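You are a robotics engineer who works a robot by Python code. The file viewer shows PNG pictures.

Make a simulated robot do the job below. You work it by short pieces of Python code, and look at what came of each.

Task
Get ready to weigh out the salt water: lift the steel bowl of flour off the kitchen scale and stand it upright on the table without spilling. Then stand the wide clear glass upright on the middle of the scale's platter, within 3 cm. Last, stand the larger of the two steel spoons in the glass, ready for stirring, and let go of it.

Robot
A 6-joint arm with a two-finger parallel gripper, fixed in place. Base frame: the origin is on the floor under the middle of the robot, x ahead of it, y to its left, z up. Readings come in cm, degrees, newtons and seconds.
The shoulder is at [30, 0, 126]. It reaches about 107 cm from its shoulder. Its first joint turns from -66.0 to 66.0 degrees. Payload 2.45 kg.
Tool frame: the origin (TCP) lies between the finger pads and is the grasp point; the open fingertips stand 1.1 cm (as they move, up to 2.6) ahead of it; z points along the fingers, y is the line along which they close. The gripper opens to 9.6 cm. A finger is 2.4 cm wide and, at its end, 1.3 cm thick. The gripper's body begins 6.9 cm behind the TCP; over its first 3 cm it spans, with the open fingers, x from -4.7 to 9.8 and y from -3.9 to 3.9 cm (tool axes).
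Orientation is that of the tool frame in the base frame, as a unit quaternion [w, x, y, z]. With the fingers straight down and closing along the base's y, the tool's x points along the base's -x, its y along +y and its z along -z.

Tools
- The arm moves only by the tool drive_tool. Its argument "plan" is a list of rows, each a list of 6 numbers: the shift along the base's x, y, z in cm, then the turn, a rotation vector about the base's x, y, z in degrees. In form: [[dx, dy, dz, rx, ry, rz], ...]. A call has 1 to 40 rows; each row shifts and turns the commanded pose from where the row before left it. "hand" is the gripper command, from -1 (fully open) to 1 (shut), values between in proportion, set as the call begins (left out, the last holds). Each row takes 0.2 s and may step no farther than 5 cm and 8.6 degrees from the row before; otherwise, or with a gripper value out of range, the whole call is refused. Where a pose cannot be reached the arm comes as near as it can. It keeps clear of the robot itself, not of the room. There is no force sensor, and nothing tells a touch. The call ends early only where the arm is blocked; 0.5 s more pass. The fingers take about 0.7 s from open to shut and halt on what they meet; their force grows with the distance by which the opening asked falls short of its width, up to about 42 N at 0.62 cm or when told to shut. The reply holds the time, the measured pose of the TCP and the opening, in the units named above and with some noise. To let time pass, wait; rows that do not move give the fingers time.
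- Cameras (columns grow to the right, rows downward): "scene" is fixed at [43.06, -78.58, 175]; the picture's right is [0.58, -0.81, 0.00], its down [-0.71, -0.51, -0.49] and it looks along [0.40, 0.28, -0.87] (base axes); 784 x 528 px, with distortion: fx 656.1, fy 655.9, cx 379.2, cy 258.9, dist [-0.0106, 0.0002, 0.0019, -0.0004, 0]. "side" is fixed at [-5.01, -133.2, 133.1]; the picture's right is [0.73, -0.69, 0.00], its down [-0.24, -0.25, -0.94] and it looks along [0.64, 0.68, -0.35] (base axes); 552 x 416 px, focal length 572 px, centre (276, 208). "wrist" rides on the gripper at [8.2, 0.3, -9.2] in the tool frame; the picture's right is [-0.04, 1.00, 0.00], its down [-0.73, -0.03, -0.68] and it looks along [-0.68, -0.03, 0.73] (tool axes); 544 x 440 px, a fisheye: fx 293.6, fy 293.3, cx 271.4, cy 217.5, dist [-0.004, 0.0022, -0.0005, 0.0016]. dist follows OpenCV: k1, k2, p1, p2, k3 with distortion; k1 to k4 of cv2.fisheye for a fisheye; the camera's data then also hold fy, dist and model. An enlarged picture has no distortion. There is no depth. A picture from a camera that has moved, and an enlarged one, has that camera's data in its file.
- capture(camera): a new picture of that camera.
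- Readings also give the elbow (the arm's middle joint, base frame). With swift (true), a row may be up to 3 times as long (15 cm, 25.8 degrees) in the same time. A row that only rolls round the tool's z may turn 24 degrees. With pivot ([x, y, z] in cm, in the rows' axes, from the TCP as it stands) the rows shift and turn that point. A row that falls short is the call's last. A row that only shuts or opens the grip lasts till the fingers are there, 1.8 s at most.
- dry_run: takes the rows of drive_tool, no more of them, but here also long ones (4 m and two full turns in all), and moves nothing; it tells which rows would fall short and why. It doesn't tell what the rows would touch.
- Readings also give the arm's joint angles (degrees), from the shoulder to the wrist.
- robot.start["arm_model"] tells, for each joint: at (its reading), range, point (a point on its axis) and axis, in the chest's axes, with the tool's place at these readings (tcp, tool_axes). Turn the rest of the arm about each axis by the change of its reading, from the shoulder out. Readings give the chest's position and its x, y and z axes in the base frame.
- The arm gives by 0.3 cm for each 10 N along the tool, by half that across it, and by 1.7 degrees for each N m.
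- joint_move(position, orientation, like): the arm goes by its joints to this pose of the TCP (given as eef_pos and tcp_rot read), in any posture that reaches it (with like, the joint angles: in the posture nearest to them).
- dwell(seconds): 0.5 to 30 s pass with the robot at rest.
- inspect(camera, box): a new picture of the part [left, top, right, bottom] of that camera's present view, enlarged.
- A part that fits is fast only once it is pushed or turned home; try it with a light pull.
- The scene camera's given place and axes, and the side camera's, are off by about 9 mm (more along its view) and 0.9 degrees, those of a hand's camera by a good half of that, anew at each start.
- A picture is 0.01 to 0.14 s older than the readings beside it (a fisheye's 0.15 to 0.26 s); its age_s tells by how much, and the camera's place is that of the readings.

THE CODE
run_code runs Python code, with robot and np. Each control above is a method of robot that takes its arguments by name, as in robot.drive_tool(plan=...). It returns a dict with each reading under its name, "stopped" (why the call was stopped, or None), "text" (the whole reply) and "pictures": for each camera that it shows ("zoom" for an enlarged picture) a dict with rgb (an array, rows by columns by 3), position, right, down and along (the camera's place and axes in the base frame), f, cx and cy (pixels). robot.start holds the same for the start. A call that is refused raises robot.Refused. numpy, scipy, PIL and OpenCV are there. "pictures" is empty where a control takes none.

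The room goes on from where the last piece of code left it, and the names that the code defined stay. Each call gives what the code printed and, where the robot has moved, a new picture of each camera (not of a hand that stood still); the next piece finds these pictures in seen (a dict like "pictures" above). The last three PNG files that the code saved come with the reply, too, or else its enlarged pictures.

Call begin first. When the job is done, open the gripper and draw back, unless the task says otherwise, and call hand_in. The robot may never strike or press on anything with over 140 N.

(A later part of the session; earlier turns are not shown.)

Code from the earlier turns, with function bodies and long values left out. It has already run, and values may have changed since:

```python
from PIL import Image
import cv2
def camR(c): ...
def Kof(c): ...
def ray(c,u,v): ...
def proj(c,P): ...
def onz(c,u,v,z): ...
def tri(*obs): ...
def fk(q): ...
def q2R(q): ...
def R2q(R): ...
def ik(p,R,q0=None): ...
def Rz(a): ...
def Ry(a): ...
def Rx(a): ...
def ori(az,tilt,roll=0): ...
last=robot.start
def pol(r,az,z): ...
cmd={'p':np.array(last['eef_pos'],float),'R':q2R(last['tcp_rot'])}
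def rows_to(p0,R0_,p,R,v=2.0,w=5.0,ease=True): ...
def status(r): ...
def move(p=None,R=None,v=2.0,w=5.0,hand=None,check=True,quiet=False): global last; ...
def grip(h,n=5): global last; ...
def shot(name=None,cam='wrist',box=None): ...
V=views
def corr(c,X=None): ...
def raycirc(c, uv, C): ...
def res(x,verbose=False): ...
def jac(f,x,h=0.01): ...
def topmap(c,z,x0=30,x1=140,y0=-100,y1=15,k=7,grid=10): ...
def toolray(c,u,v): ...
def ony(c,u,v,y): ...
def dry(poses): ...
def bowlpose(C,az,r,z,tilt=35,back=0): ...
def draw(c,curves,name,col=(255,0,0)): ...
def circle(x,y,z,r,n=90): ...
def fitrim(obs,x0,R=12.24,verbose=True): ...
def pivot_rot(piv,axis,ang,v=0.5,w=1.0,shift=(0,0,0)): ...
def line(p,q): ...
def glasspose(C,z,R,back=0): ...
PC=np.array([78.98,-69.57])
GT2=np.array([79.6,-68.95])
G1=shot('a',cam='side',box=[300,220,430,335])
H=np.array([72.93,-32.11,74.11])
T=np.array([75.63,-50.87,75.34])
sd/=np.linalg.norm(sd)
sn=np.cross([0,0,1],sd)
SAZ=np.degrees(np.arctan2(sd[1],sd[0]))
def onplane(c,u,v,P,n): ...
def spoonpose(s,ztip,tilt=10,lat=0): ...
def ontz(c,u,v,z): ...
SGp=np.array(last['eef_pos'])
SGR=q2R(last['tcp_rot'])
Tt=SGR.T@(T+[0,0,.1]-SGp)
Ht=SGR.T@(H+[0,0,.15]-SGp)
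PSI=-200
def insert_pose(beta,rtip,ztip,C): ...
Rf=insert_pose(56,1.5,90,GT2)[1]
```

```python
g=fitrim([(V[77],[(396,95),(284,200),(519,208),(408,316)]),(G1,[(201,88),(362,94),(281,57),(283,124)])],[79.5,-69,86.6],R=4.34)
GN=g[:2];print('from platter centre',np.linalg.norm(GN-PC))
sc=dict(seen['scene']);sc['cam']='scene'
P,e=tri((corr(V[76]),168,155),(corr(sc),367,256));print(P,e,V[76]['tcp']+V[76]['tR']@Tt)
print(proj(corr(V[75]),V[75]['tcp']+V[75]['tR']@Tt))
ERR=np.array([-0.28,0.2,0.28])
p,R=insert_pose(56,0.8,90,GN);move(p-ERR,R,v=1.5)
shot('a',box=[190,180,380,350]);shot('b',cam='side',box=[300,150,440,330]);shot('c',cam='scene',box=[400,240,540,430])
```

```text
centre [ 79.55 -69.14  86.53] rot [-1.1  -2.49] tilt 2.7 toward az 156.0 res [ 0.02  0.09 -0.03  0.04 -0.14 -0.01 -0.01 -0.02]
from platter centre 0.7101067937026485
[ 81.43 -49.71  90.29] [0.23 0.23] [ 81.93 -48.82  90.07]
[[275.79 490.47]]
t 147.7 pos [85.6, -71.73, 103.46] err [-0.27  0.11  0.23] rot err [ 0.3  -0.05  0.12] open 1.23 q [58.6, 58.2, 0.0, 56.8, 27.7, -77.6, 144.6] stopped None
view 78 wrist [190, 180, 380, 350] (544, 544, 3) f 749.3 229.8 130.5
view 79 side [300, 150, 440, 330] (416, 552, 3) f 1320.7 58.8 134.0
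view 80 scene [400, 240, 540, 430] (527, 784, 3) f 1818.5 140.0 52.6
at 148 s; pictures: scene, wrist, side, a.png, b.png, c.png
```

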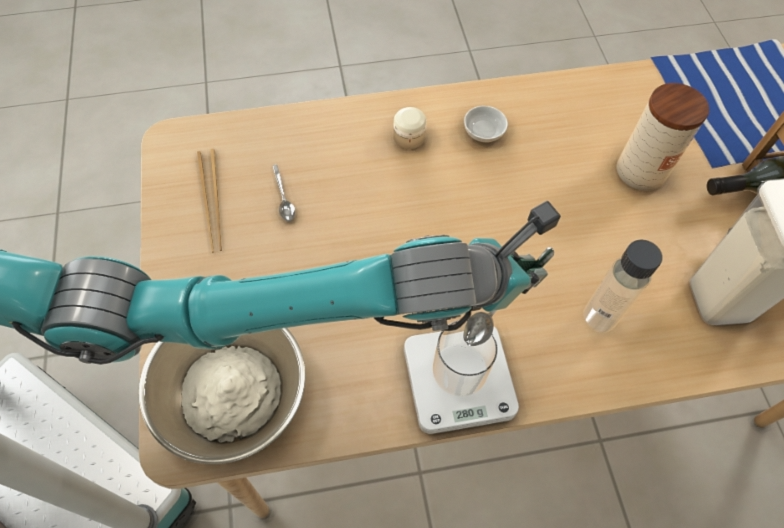

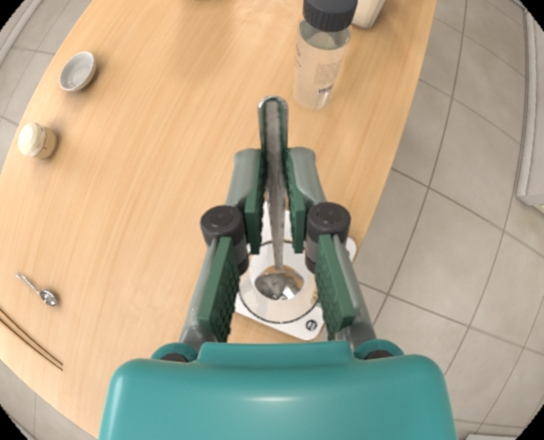

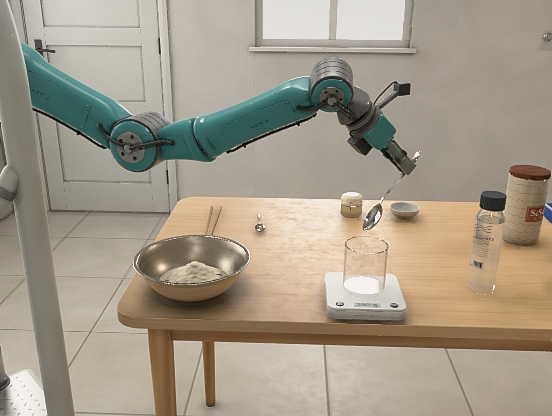

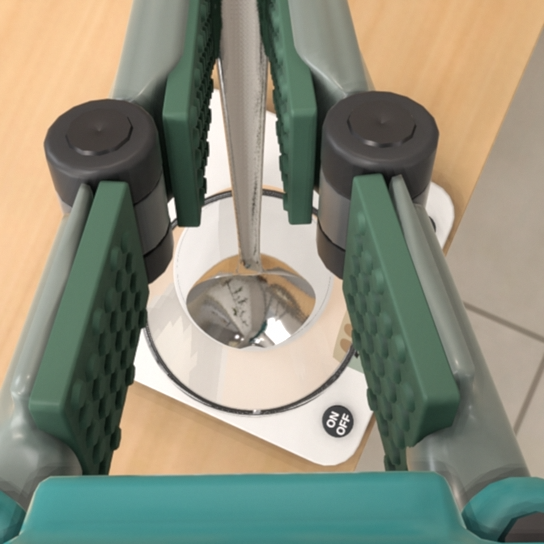

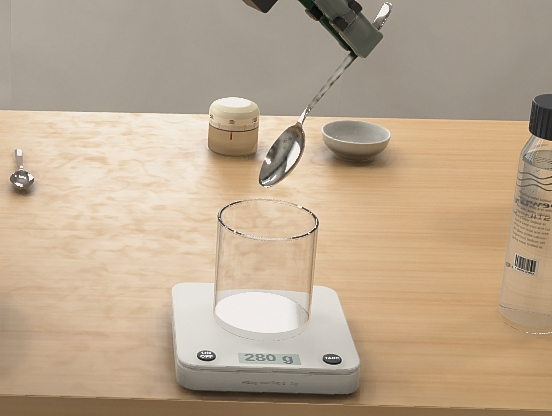

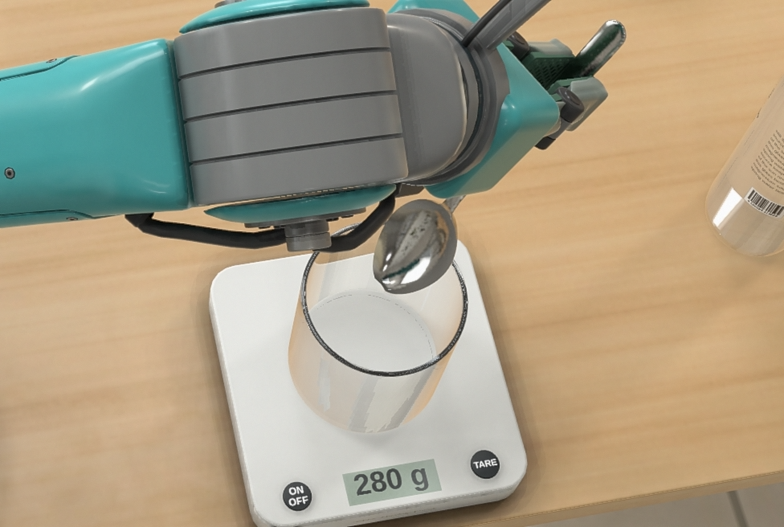

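```python
P,e=tri((corr(V[79]),263,186),(corr(V[80]),385,289));print(P,e,V[79]['tcp']+V[79]['tR']@Tt)
p,R=insert_pose(56,3.0,79.7,GN);move(p-ERR,R,v=0.9)
shot('a',box=[190,180,380,370]);shot('b',cam='side',box=[320,195,430,320]);shot('c',cam='scene',box=[400,270,540,430])
```

```text
[ 78.46 -69.29  89.97] [0.12 0.12] [ 78.82 -68.91  89.96]
t 151.0 pos [83.66, -70.93, 93.21] err [-0.14  0.15  0.28] rot err [ 0.17 -0.18  0.07] open 1.23 q [59.6, 50.6, 0.0, 56.8, 29.2, -71.3, 140.1] stopped None
view 81 wrist [190, 180, 380, 370] (544, 544, 3) f 729.5 229.6 100.2
view 82 side [320, 195, 430, 320] (416, 552, 3) f 1901.9 -53.5 43.3
view 83 scene [400, 270, 540, 430] (527, 784, 3) f 2160.0 92.8 -36.5
at 151 s; pictures: scene, wrist, side, a.png, b.png, c.png
```

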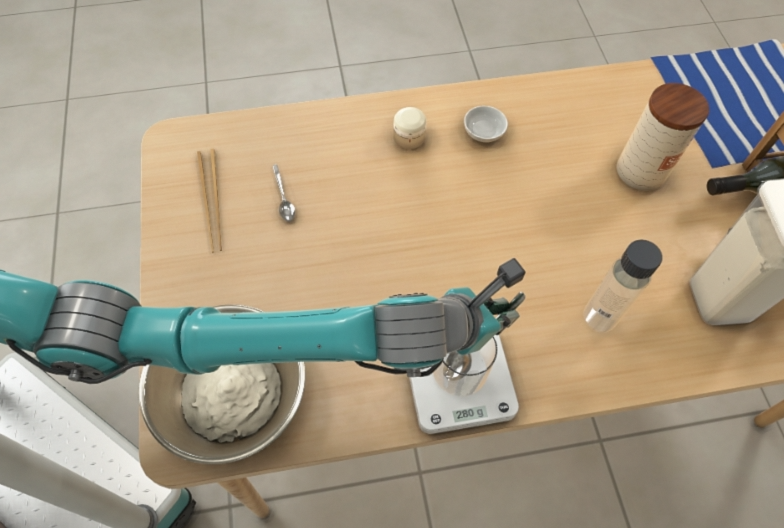

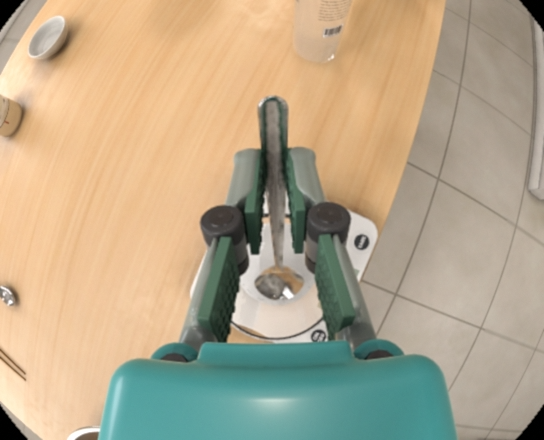

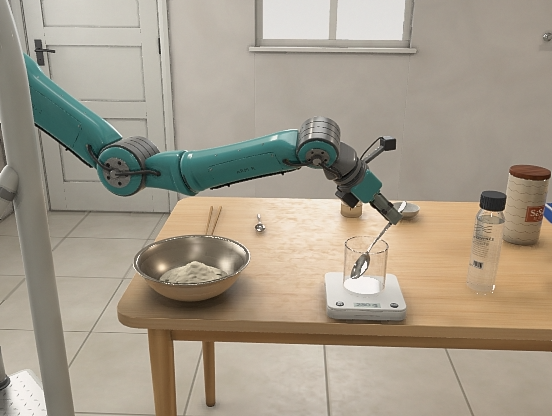

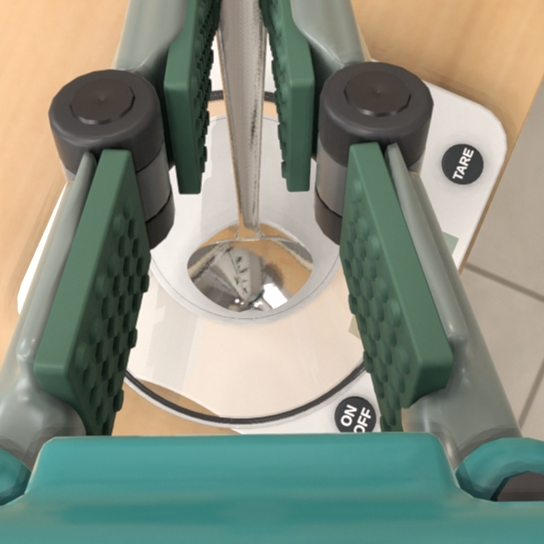

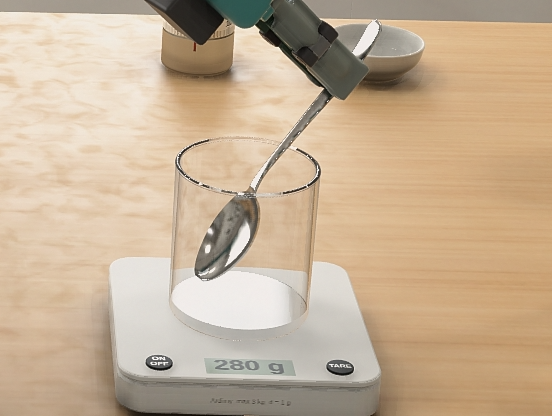

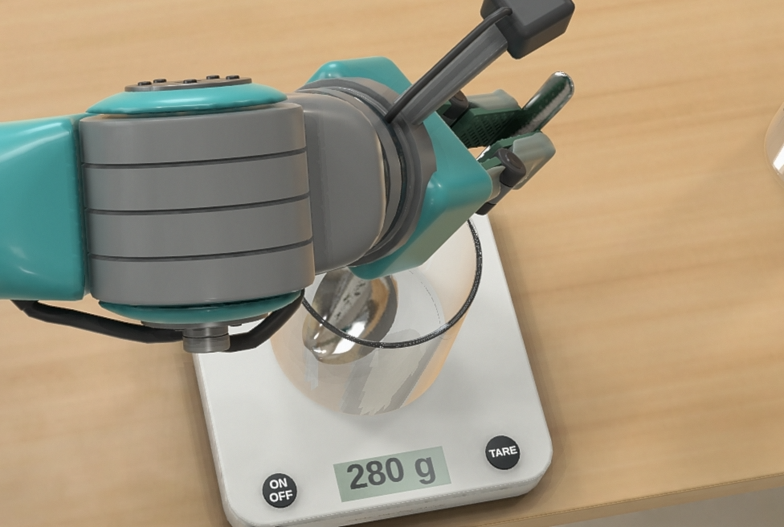

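```python
p,R=insert_pose(54.5,3.45,78.2,GN);move(p-ERR,R,v=0.3,w=0.5)
shot('a',box=[190,180,380,370]);shot('b',cam='side',box=[320,195,430,320])
```

```text
t 153.0 pos [83.54, -71.03, 91.68] err [-0.17  0.02  0.44] rot err [ 0.29 -0.08  0.08] open 1.23 q [59.5, 50.6, 0.0, 55.0, 28.5, -70.9, 139.5] stopped None
view 84 wrist [190, 180, 380, 370] (544, 544, 3) f 729.5 229.6 100.2
view 85 side [320, 195, 430, 320] (416, 552, 3) f 1901.9 -53.5 43.3
at 153 s; pictures: scene, wrist, side, a.png, b.png
```

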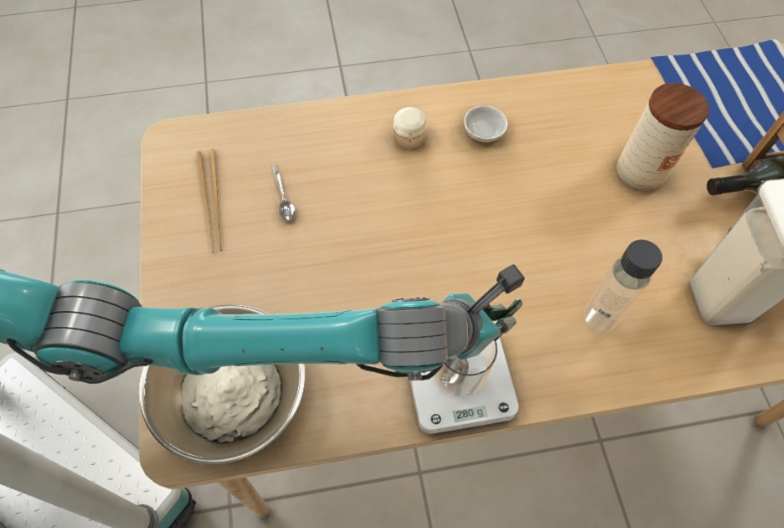

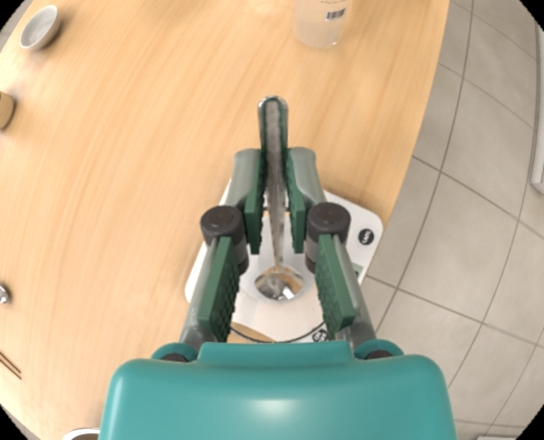

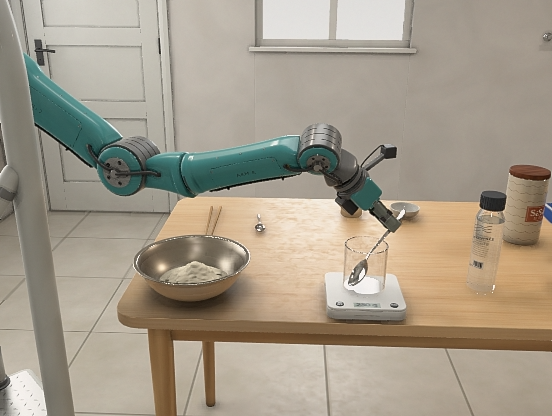

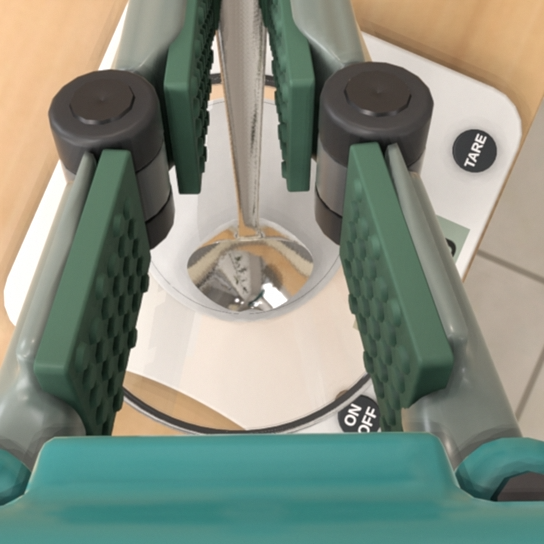

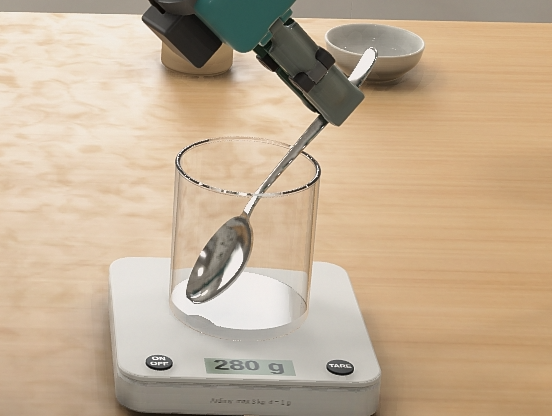

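```python
def disp():
    c=robot.inspect(camera='scene',box=[445,398,495,430])['pictures']['zoom']['rgb']
    g=cv2.GaussianBlur(cv2.cvtColor(c,cv2.COLOR_RGB2GRAY).astype(np.float32),(0,0),4);return c,g/g.mean()
c0,g0=disp();_,g1=disp();print('noise',np.abs(g1-g0)[150:380,150:650].max())
for i in range(5):
    move(cmd['p']+[0,0,-0.2],v=0.2);robot.dwell(seconds=0.7)
    c1,g1=disp();d=np.abs(g1-g0)[150:380,150:650].max();print('diff',d)
    if d>0.12:break
Image.fromarray(c1).save('c.png')
shot('a',box=[190,180,380,370]);shot('b',cam='side',box=[320,195,430,320])
```

```text
noise 0.0030903816
t 154.3 pos [83.49, -71.04, 91.29] err [-0.22  0.01  0.25] rot err [ 0.29 -0.08  0.08] open 1.23 q [59.5, 50.6, 0.0, 54.5, 28.6, -70.5, 139.3] stopped None
diff 0.021314472
t 156.0 pos [83.51, -71.02, 91.1] err [-0.2   0.03  0.26] rot err [ 0.34 -0.05 -0.01] open 1.23 q [59.4, 50.7, 0.0, 54.2, 28.5, -70.3, 139.3] stopped None
diff 0.5180634
view 86 wrist [190, 180, 380, 370] (544, 544, 3) f 729.5 229.6 100.2
view 87 side [320, 195, 430, 320] (416, 552, 3) f 1901.9 -53.5 43.3
at 157 s; pictures: scene, wrist, side, c.png, a.png, b.png
```

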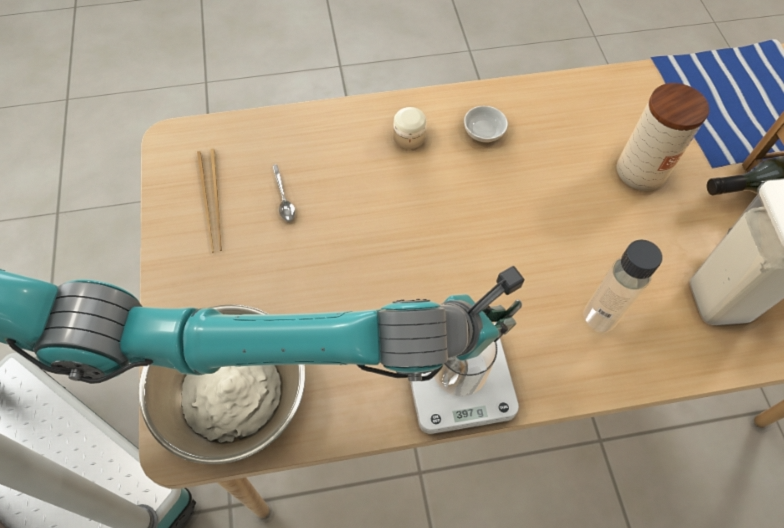

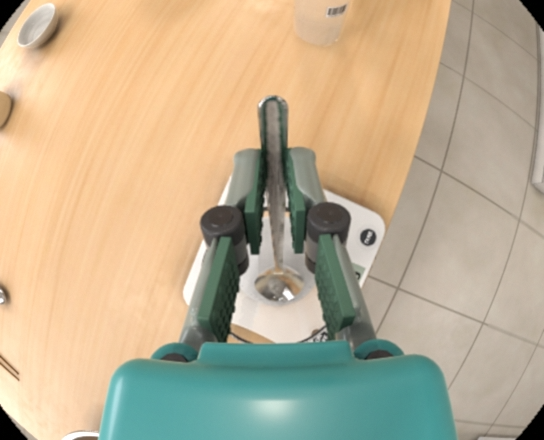

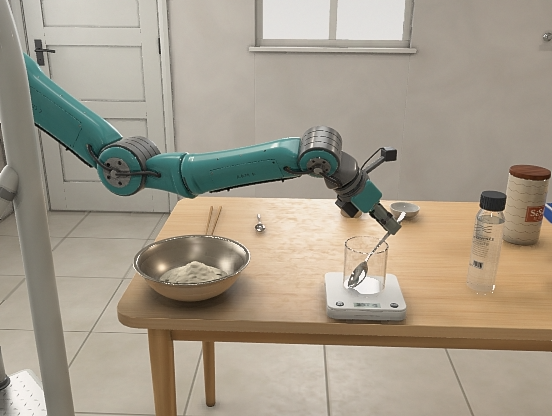

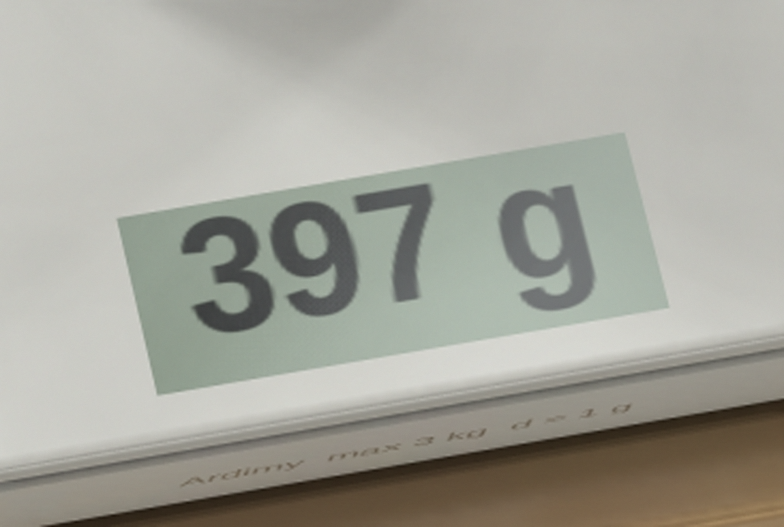

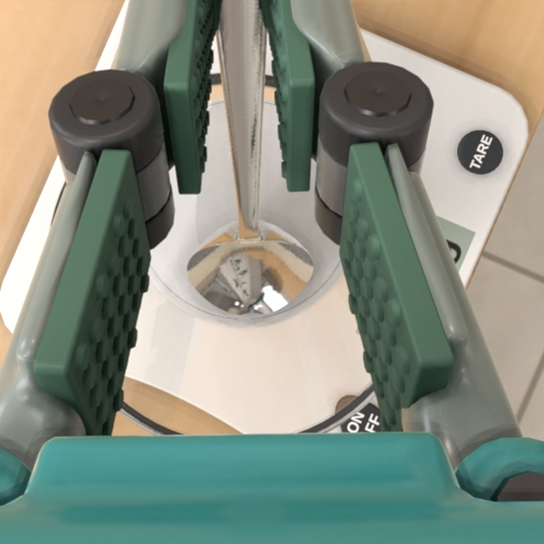

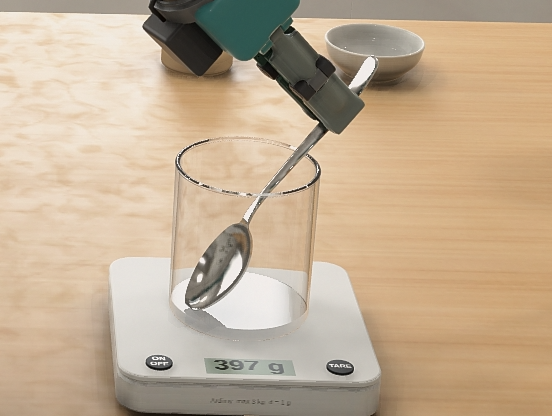

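```python
def gap():
    Rn=q2R(last['tcp_rot']);pn=np.array(last['eef_pos'])
    pp=np.array([pn+Rn@(SGR.T@(np.r_[(H+s_*sd)[:2],z_]-SGp)) for s_,z_ in [(5,74.35),(7,74.68),(9,75.02)]])
    rr=np.linalg.norm(pp[:,:2]-GN,axis=1);return 4.06-np.interp(86.6,pp[::-1,2],rr[::-1])
print('gap',gap())
tip=cmd['p']+cmd['R']@Tt
a=min(1.5,max(0,(gap()-0.2)/0.26));print(a)
ax=np.cross([0,0,1.],-np.array([np.cos(np.radians(PSI)),np.sin(np.radians(PSI)),0]))
pivot_rot(tip,ax,a,v=0.2,w=0.4,shift=(0,0,0.05));print('gap',gap())
shot('a',cam='side',box=[320,195,430,320])
grip(1-1.7/4.815,5);grip(1-3.0/4.815,4)
shot('b',box=[190,80,360,320]);shot('c',cam='side',box=[320,195,430,320])
```

```text
gap 0.3376431835370135
0.5293968597577442
t 157.8 pos [83.73, -71.08, 91.02] err [-0.09  0.01  0.21] rot err [ 0.1  -0.06  0.04] open 1.23 q [59.3, 50.8, 0.0, 53.9, 28.1, -70.3, 139.3] stopped None
gap 0.06757856389131245
view 88 side [320, 195, 430, 320] (416, 552, 3) f 1901.9 -53.5 43.3
t 159.4 pos [83.56, -70.9, 90.93] err [-0.26  0.19  0.12] rot err [ 0.2  -0.08  0.09] open 1.78 q [59.3, 50.9, 0.0, 53.7, 28.0, -70.3, 139.3] stopped None
t 160.8 pos [83.65, -70.93, 91.07] err [-0.17  0.16  0.26] rot err [0.12 0.04 0.04] open 2.96 q [59.3, 50.9, 0.0, 53.9, 28.0, -70.5, 139.4] stopped None
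view 89 wrist [190, 80, 360, 320] (544, 544, 3) f 603.1 263.0 316.4
view 90 side [320, 195, 430, 320] (416, 552, 3) f 1901.9 -53.5 43.3
at 161 s; pictures: scene, wrist, side, a.png, b.png, c.png
```

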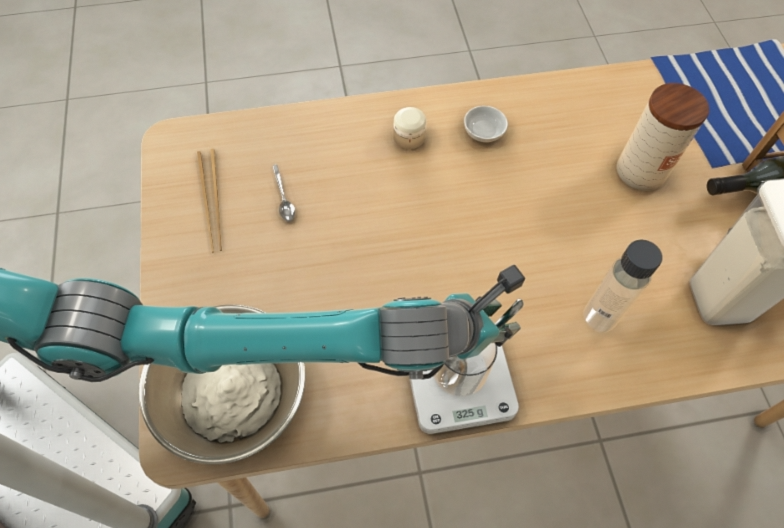

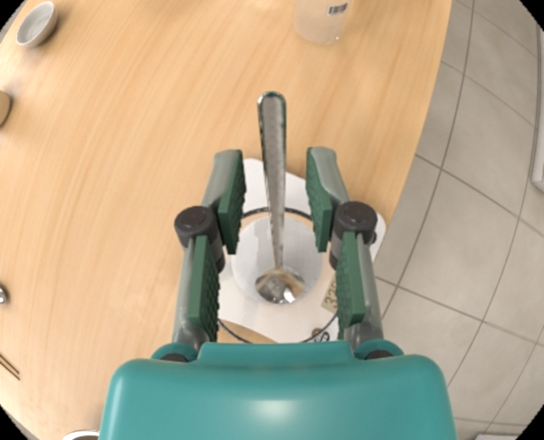

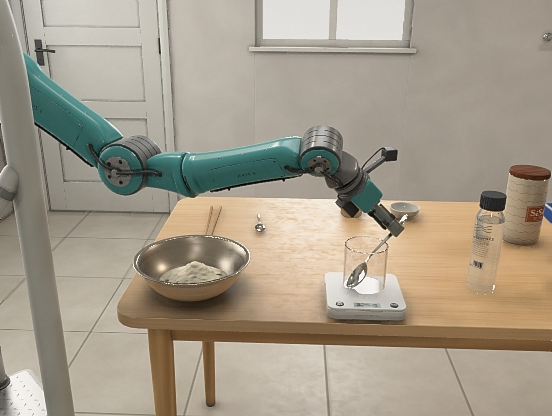

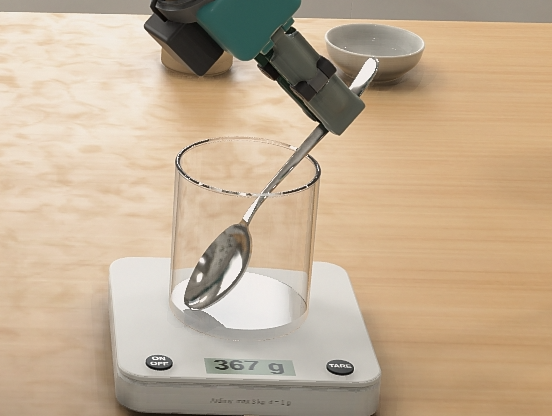

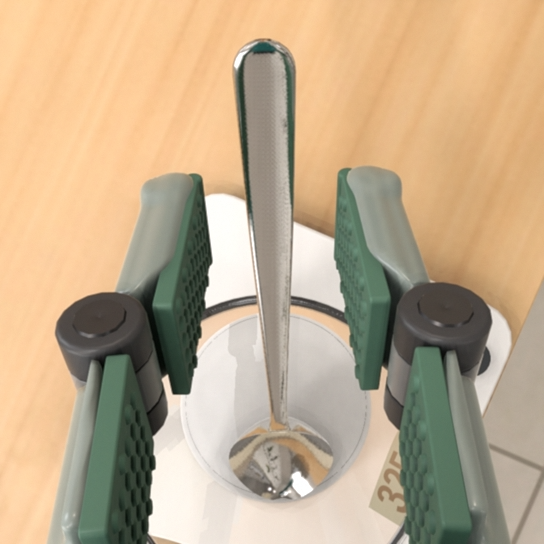

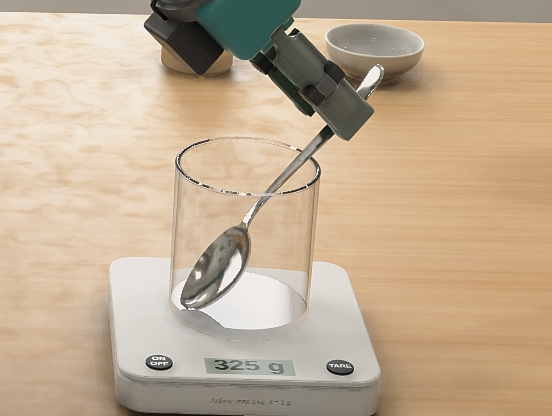

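```python
move(cmd['p']-3.5*cmd['R'][:,2]+[0,0,0.8],v=0.8)
move(cmd['p']+[-1,5,6],v=1.5)
move([88,-42,103],ori(-30,40,165),v=2.5,w=4,hand=-1)
move(pol(72,-10,100),ori(-10,35,120),v=3,w=5)
robot.dwell(seconds=3)
F1=shot('a',cam='scene',box=[390,280,550,445]);F2=shot('b',cam='side',box=[110,190,440,335]);F3=shot('c',cam='scene',box=[120,130,420,490])
```

```text
t 162.9 pos [81.55, -70.17, 94.34] err [0.01 0.09 0.21] rot err [0.12 0.04 0.04] open 2.96 q [60.4, 49.0, 0.0, 62.4, 27.7, -76.9, 141.7] stopped None
t 165.1 pos [80.34, -65.07, 100.32] err [-0.2   0.19  0.19] rot err [0.08 0.09 0.16] open 2.96 q [59.2, 45.5, 0.0, 78.7, 26.2, -87.7, 148.5] stopped None
t 168.0 pos [87.59, -41.8, 103.34] err [-0.41  0.2   0.34] rot err [-0.06 -0.12  0.07] open 9.57 q [37.5, 35.3, 0.0, 106.3, 4.9, -101.6, 160.3] stopped None
t 172.4 pos [100.63, -12.36, 100.36] err [-0.28  0.14  0.36] rot err [-0.03  0.19  0.05] open 9.57 q [10.0, 35.7, 0.0, 102.1, 0.0, -102.9, 120.0] stopped None
view 91 scene [390, 280, 550, 445] (527, 784, 3) f 2094.3 101.8 -67.2
view 92 side [110, 190, 440, 335] (416, 552, 3) f 955.9 277.7 116.8
view 93 scene [120, 130, 420, 490] (527, 784, 3) f 958.6 551.8 189.2
at 175 s; pictures: scene, wrist, side, a.png, b.png, c.png
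```

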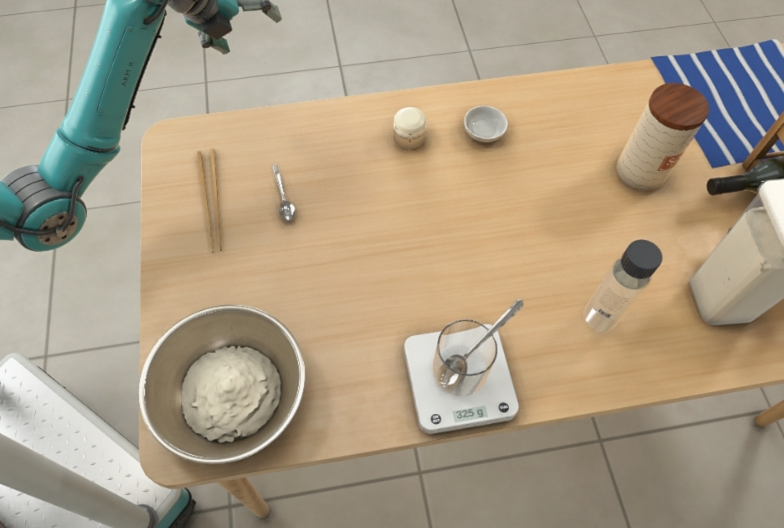

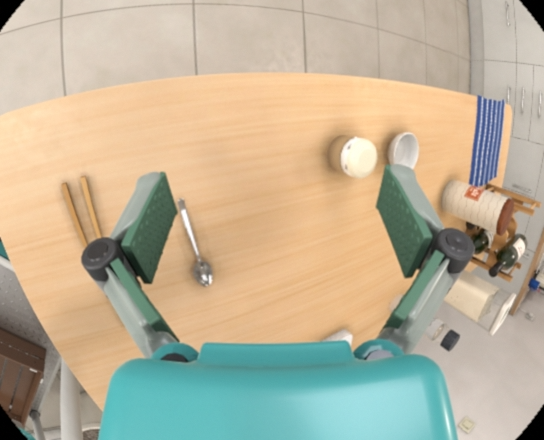

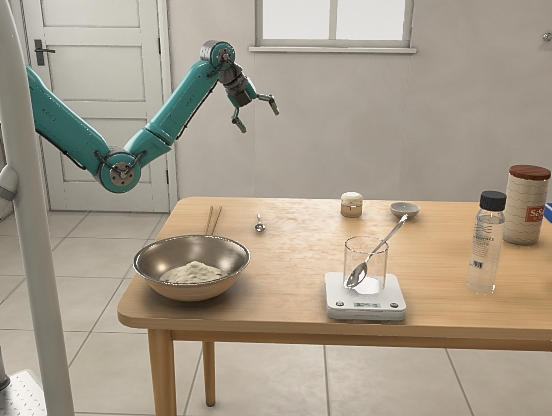

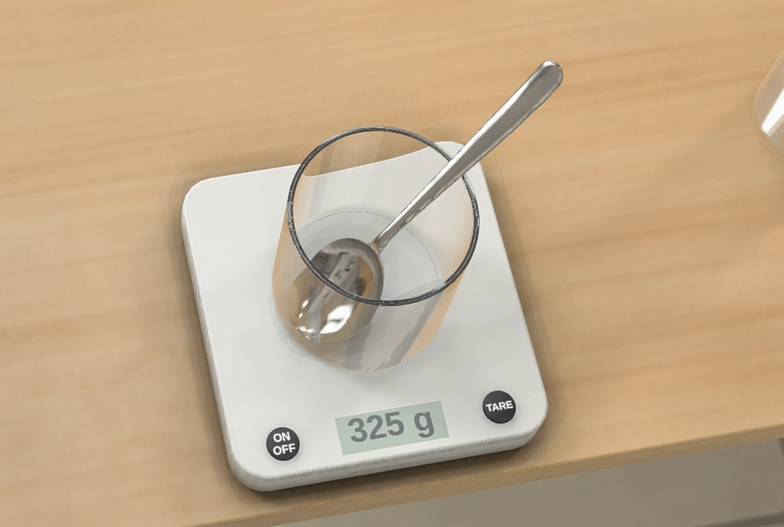

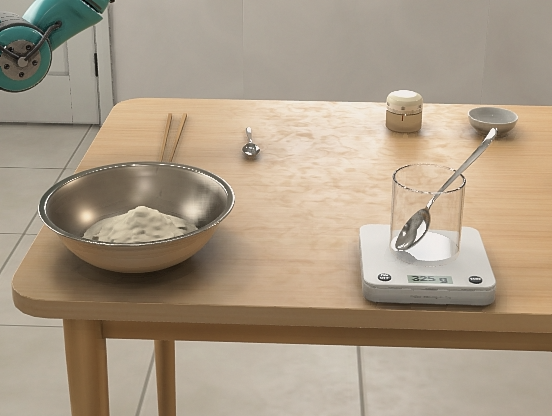

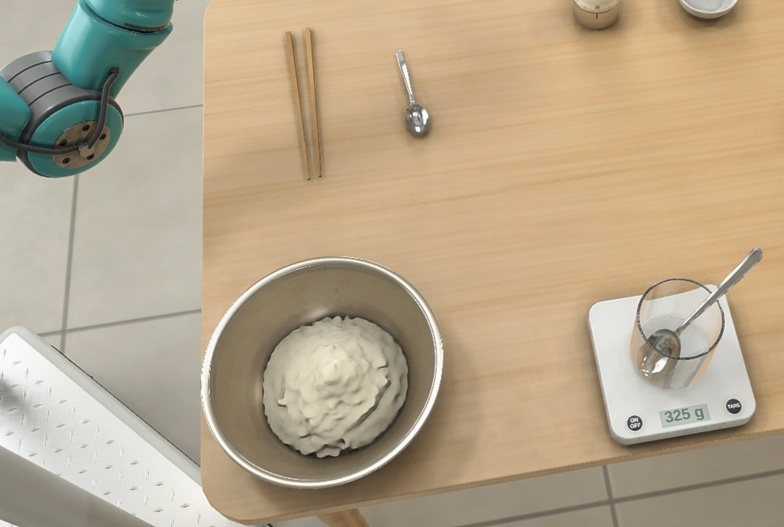

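```python
g=fitrim([(F1,[(376,126),(287,212),(480,218),(388,306)]),(F2,[(391,176),(466,180),(428,163),(429,194)])],[79.5,-69,86.6],R=4.34);print('glass off centre',np.linalg.norm(g[:2]-PC))
b=fitrim([(F3,[(335,256),(201,385),(443,352),(313,489)]),(F2,[(37,209),(236,195),(140,162),(130,245)])],[56,-41.5,81])
print('ON/OFF now',onz(corr(F1),283,443,76.88),'TARE',onz(corr(F1),499,406,76.88))
```

```text
centre [ 79.51 -69.12  86.57] rot [-0.3  -1.74] tilt 1.8 toward az 170.0 res [ 0.03  0.1  -0.09  0.07 -0.21 -0.02  0.   -0.04]
glass off centre 0.6935151126616798
centre [ 56.09 -41.78  81.21] rot [-1.   -0.66] tilt 1.2 toward az 123.0 res [-0.07  0.01 -0.02 -0.01 -0.17 -0.13  0.05 -0.01]
ON/OFF now [ 70.95 -70.36  76.88] TARE [ 78.47 -77.75  76.88]
at 175 s; pictures: none, as the robot has not moved
```

Request:
hand_in()

```text
Handed in.
```

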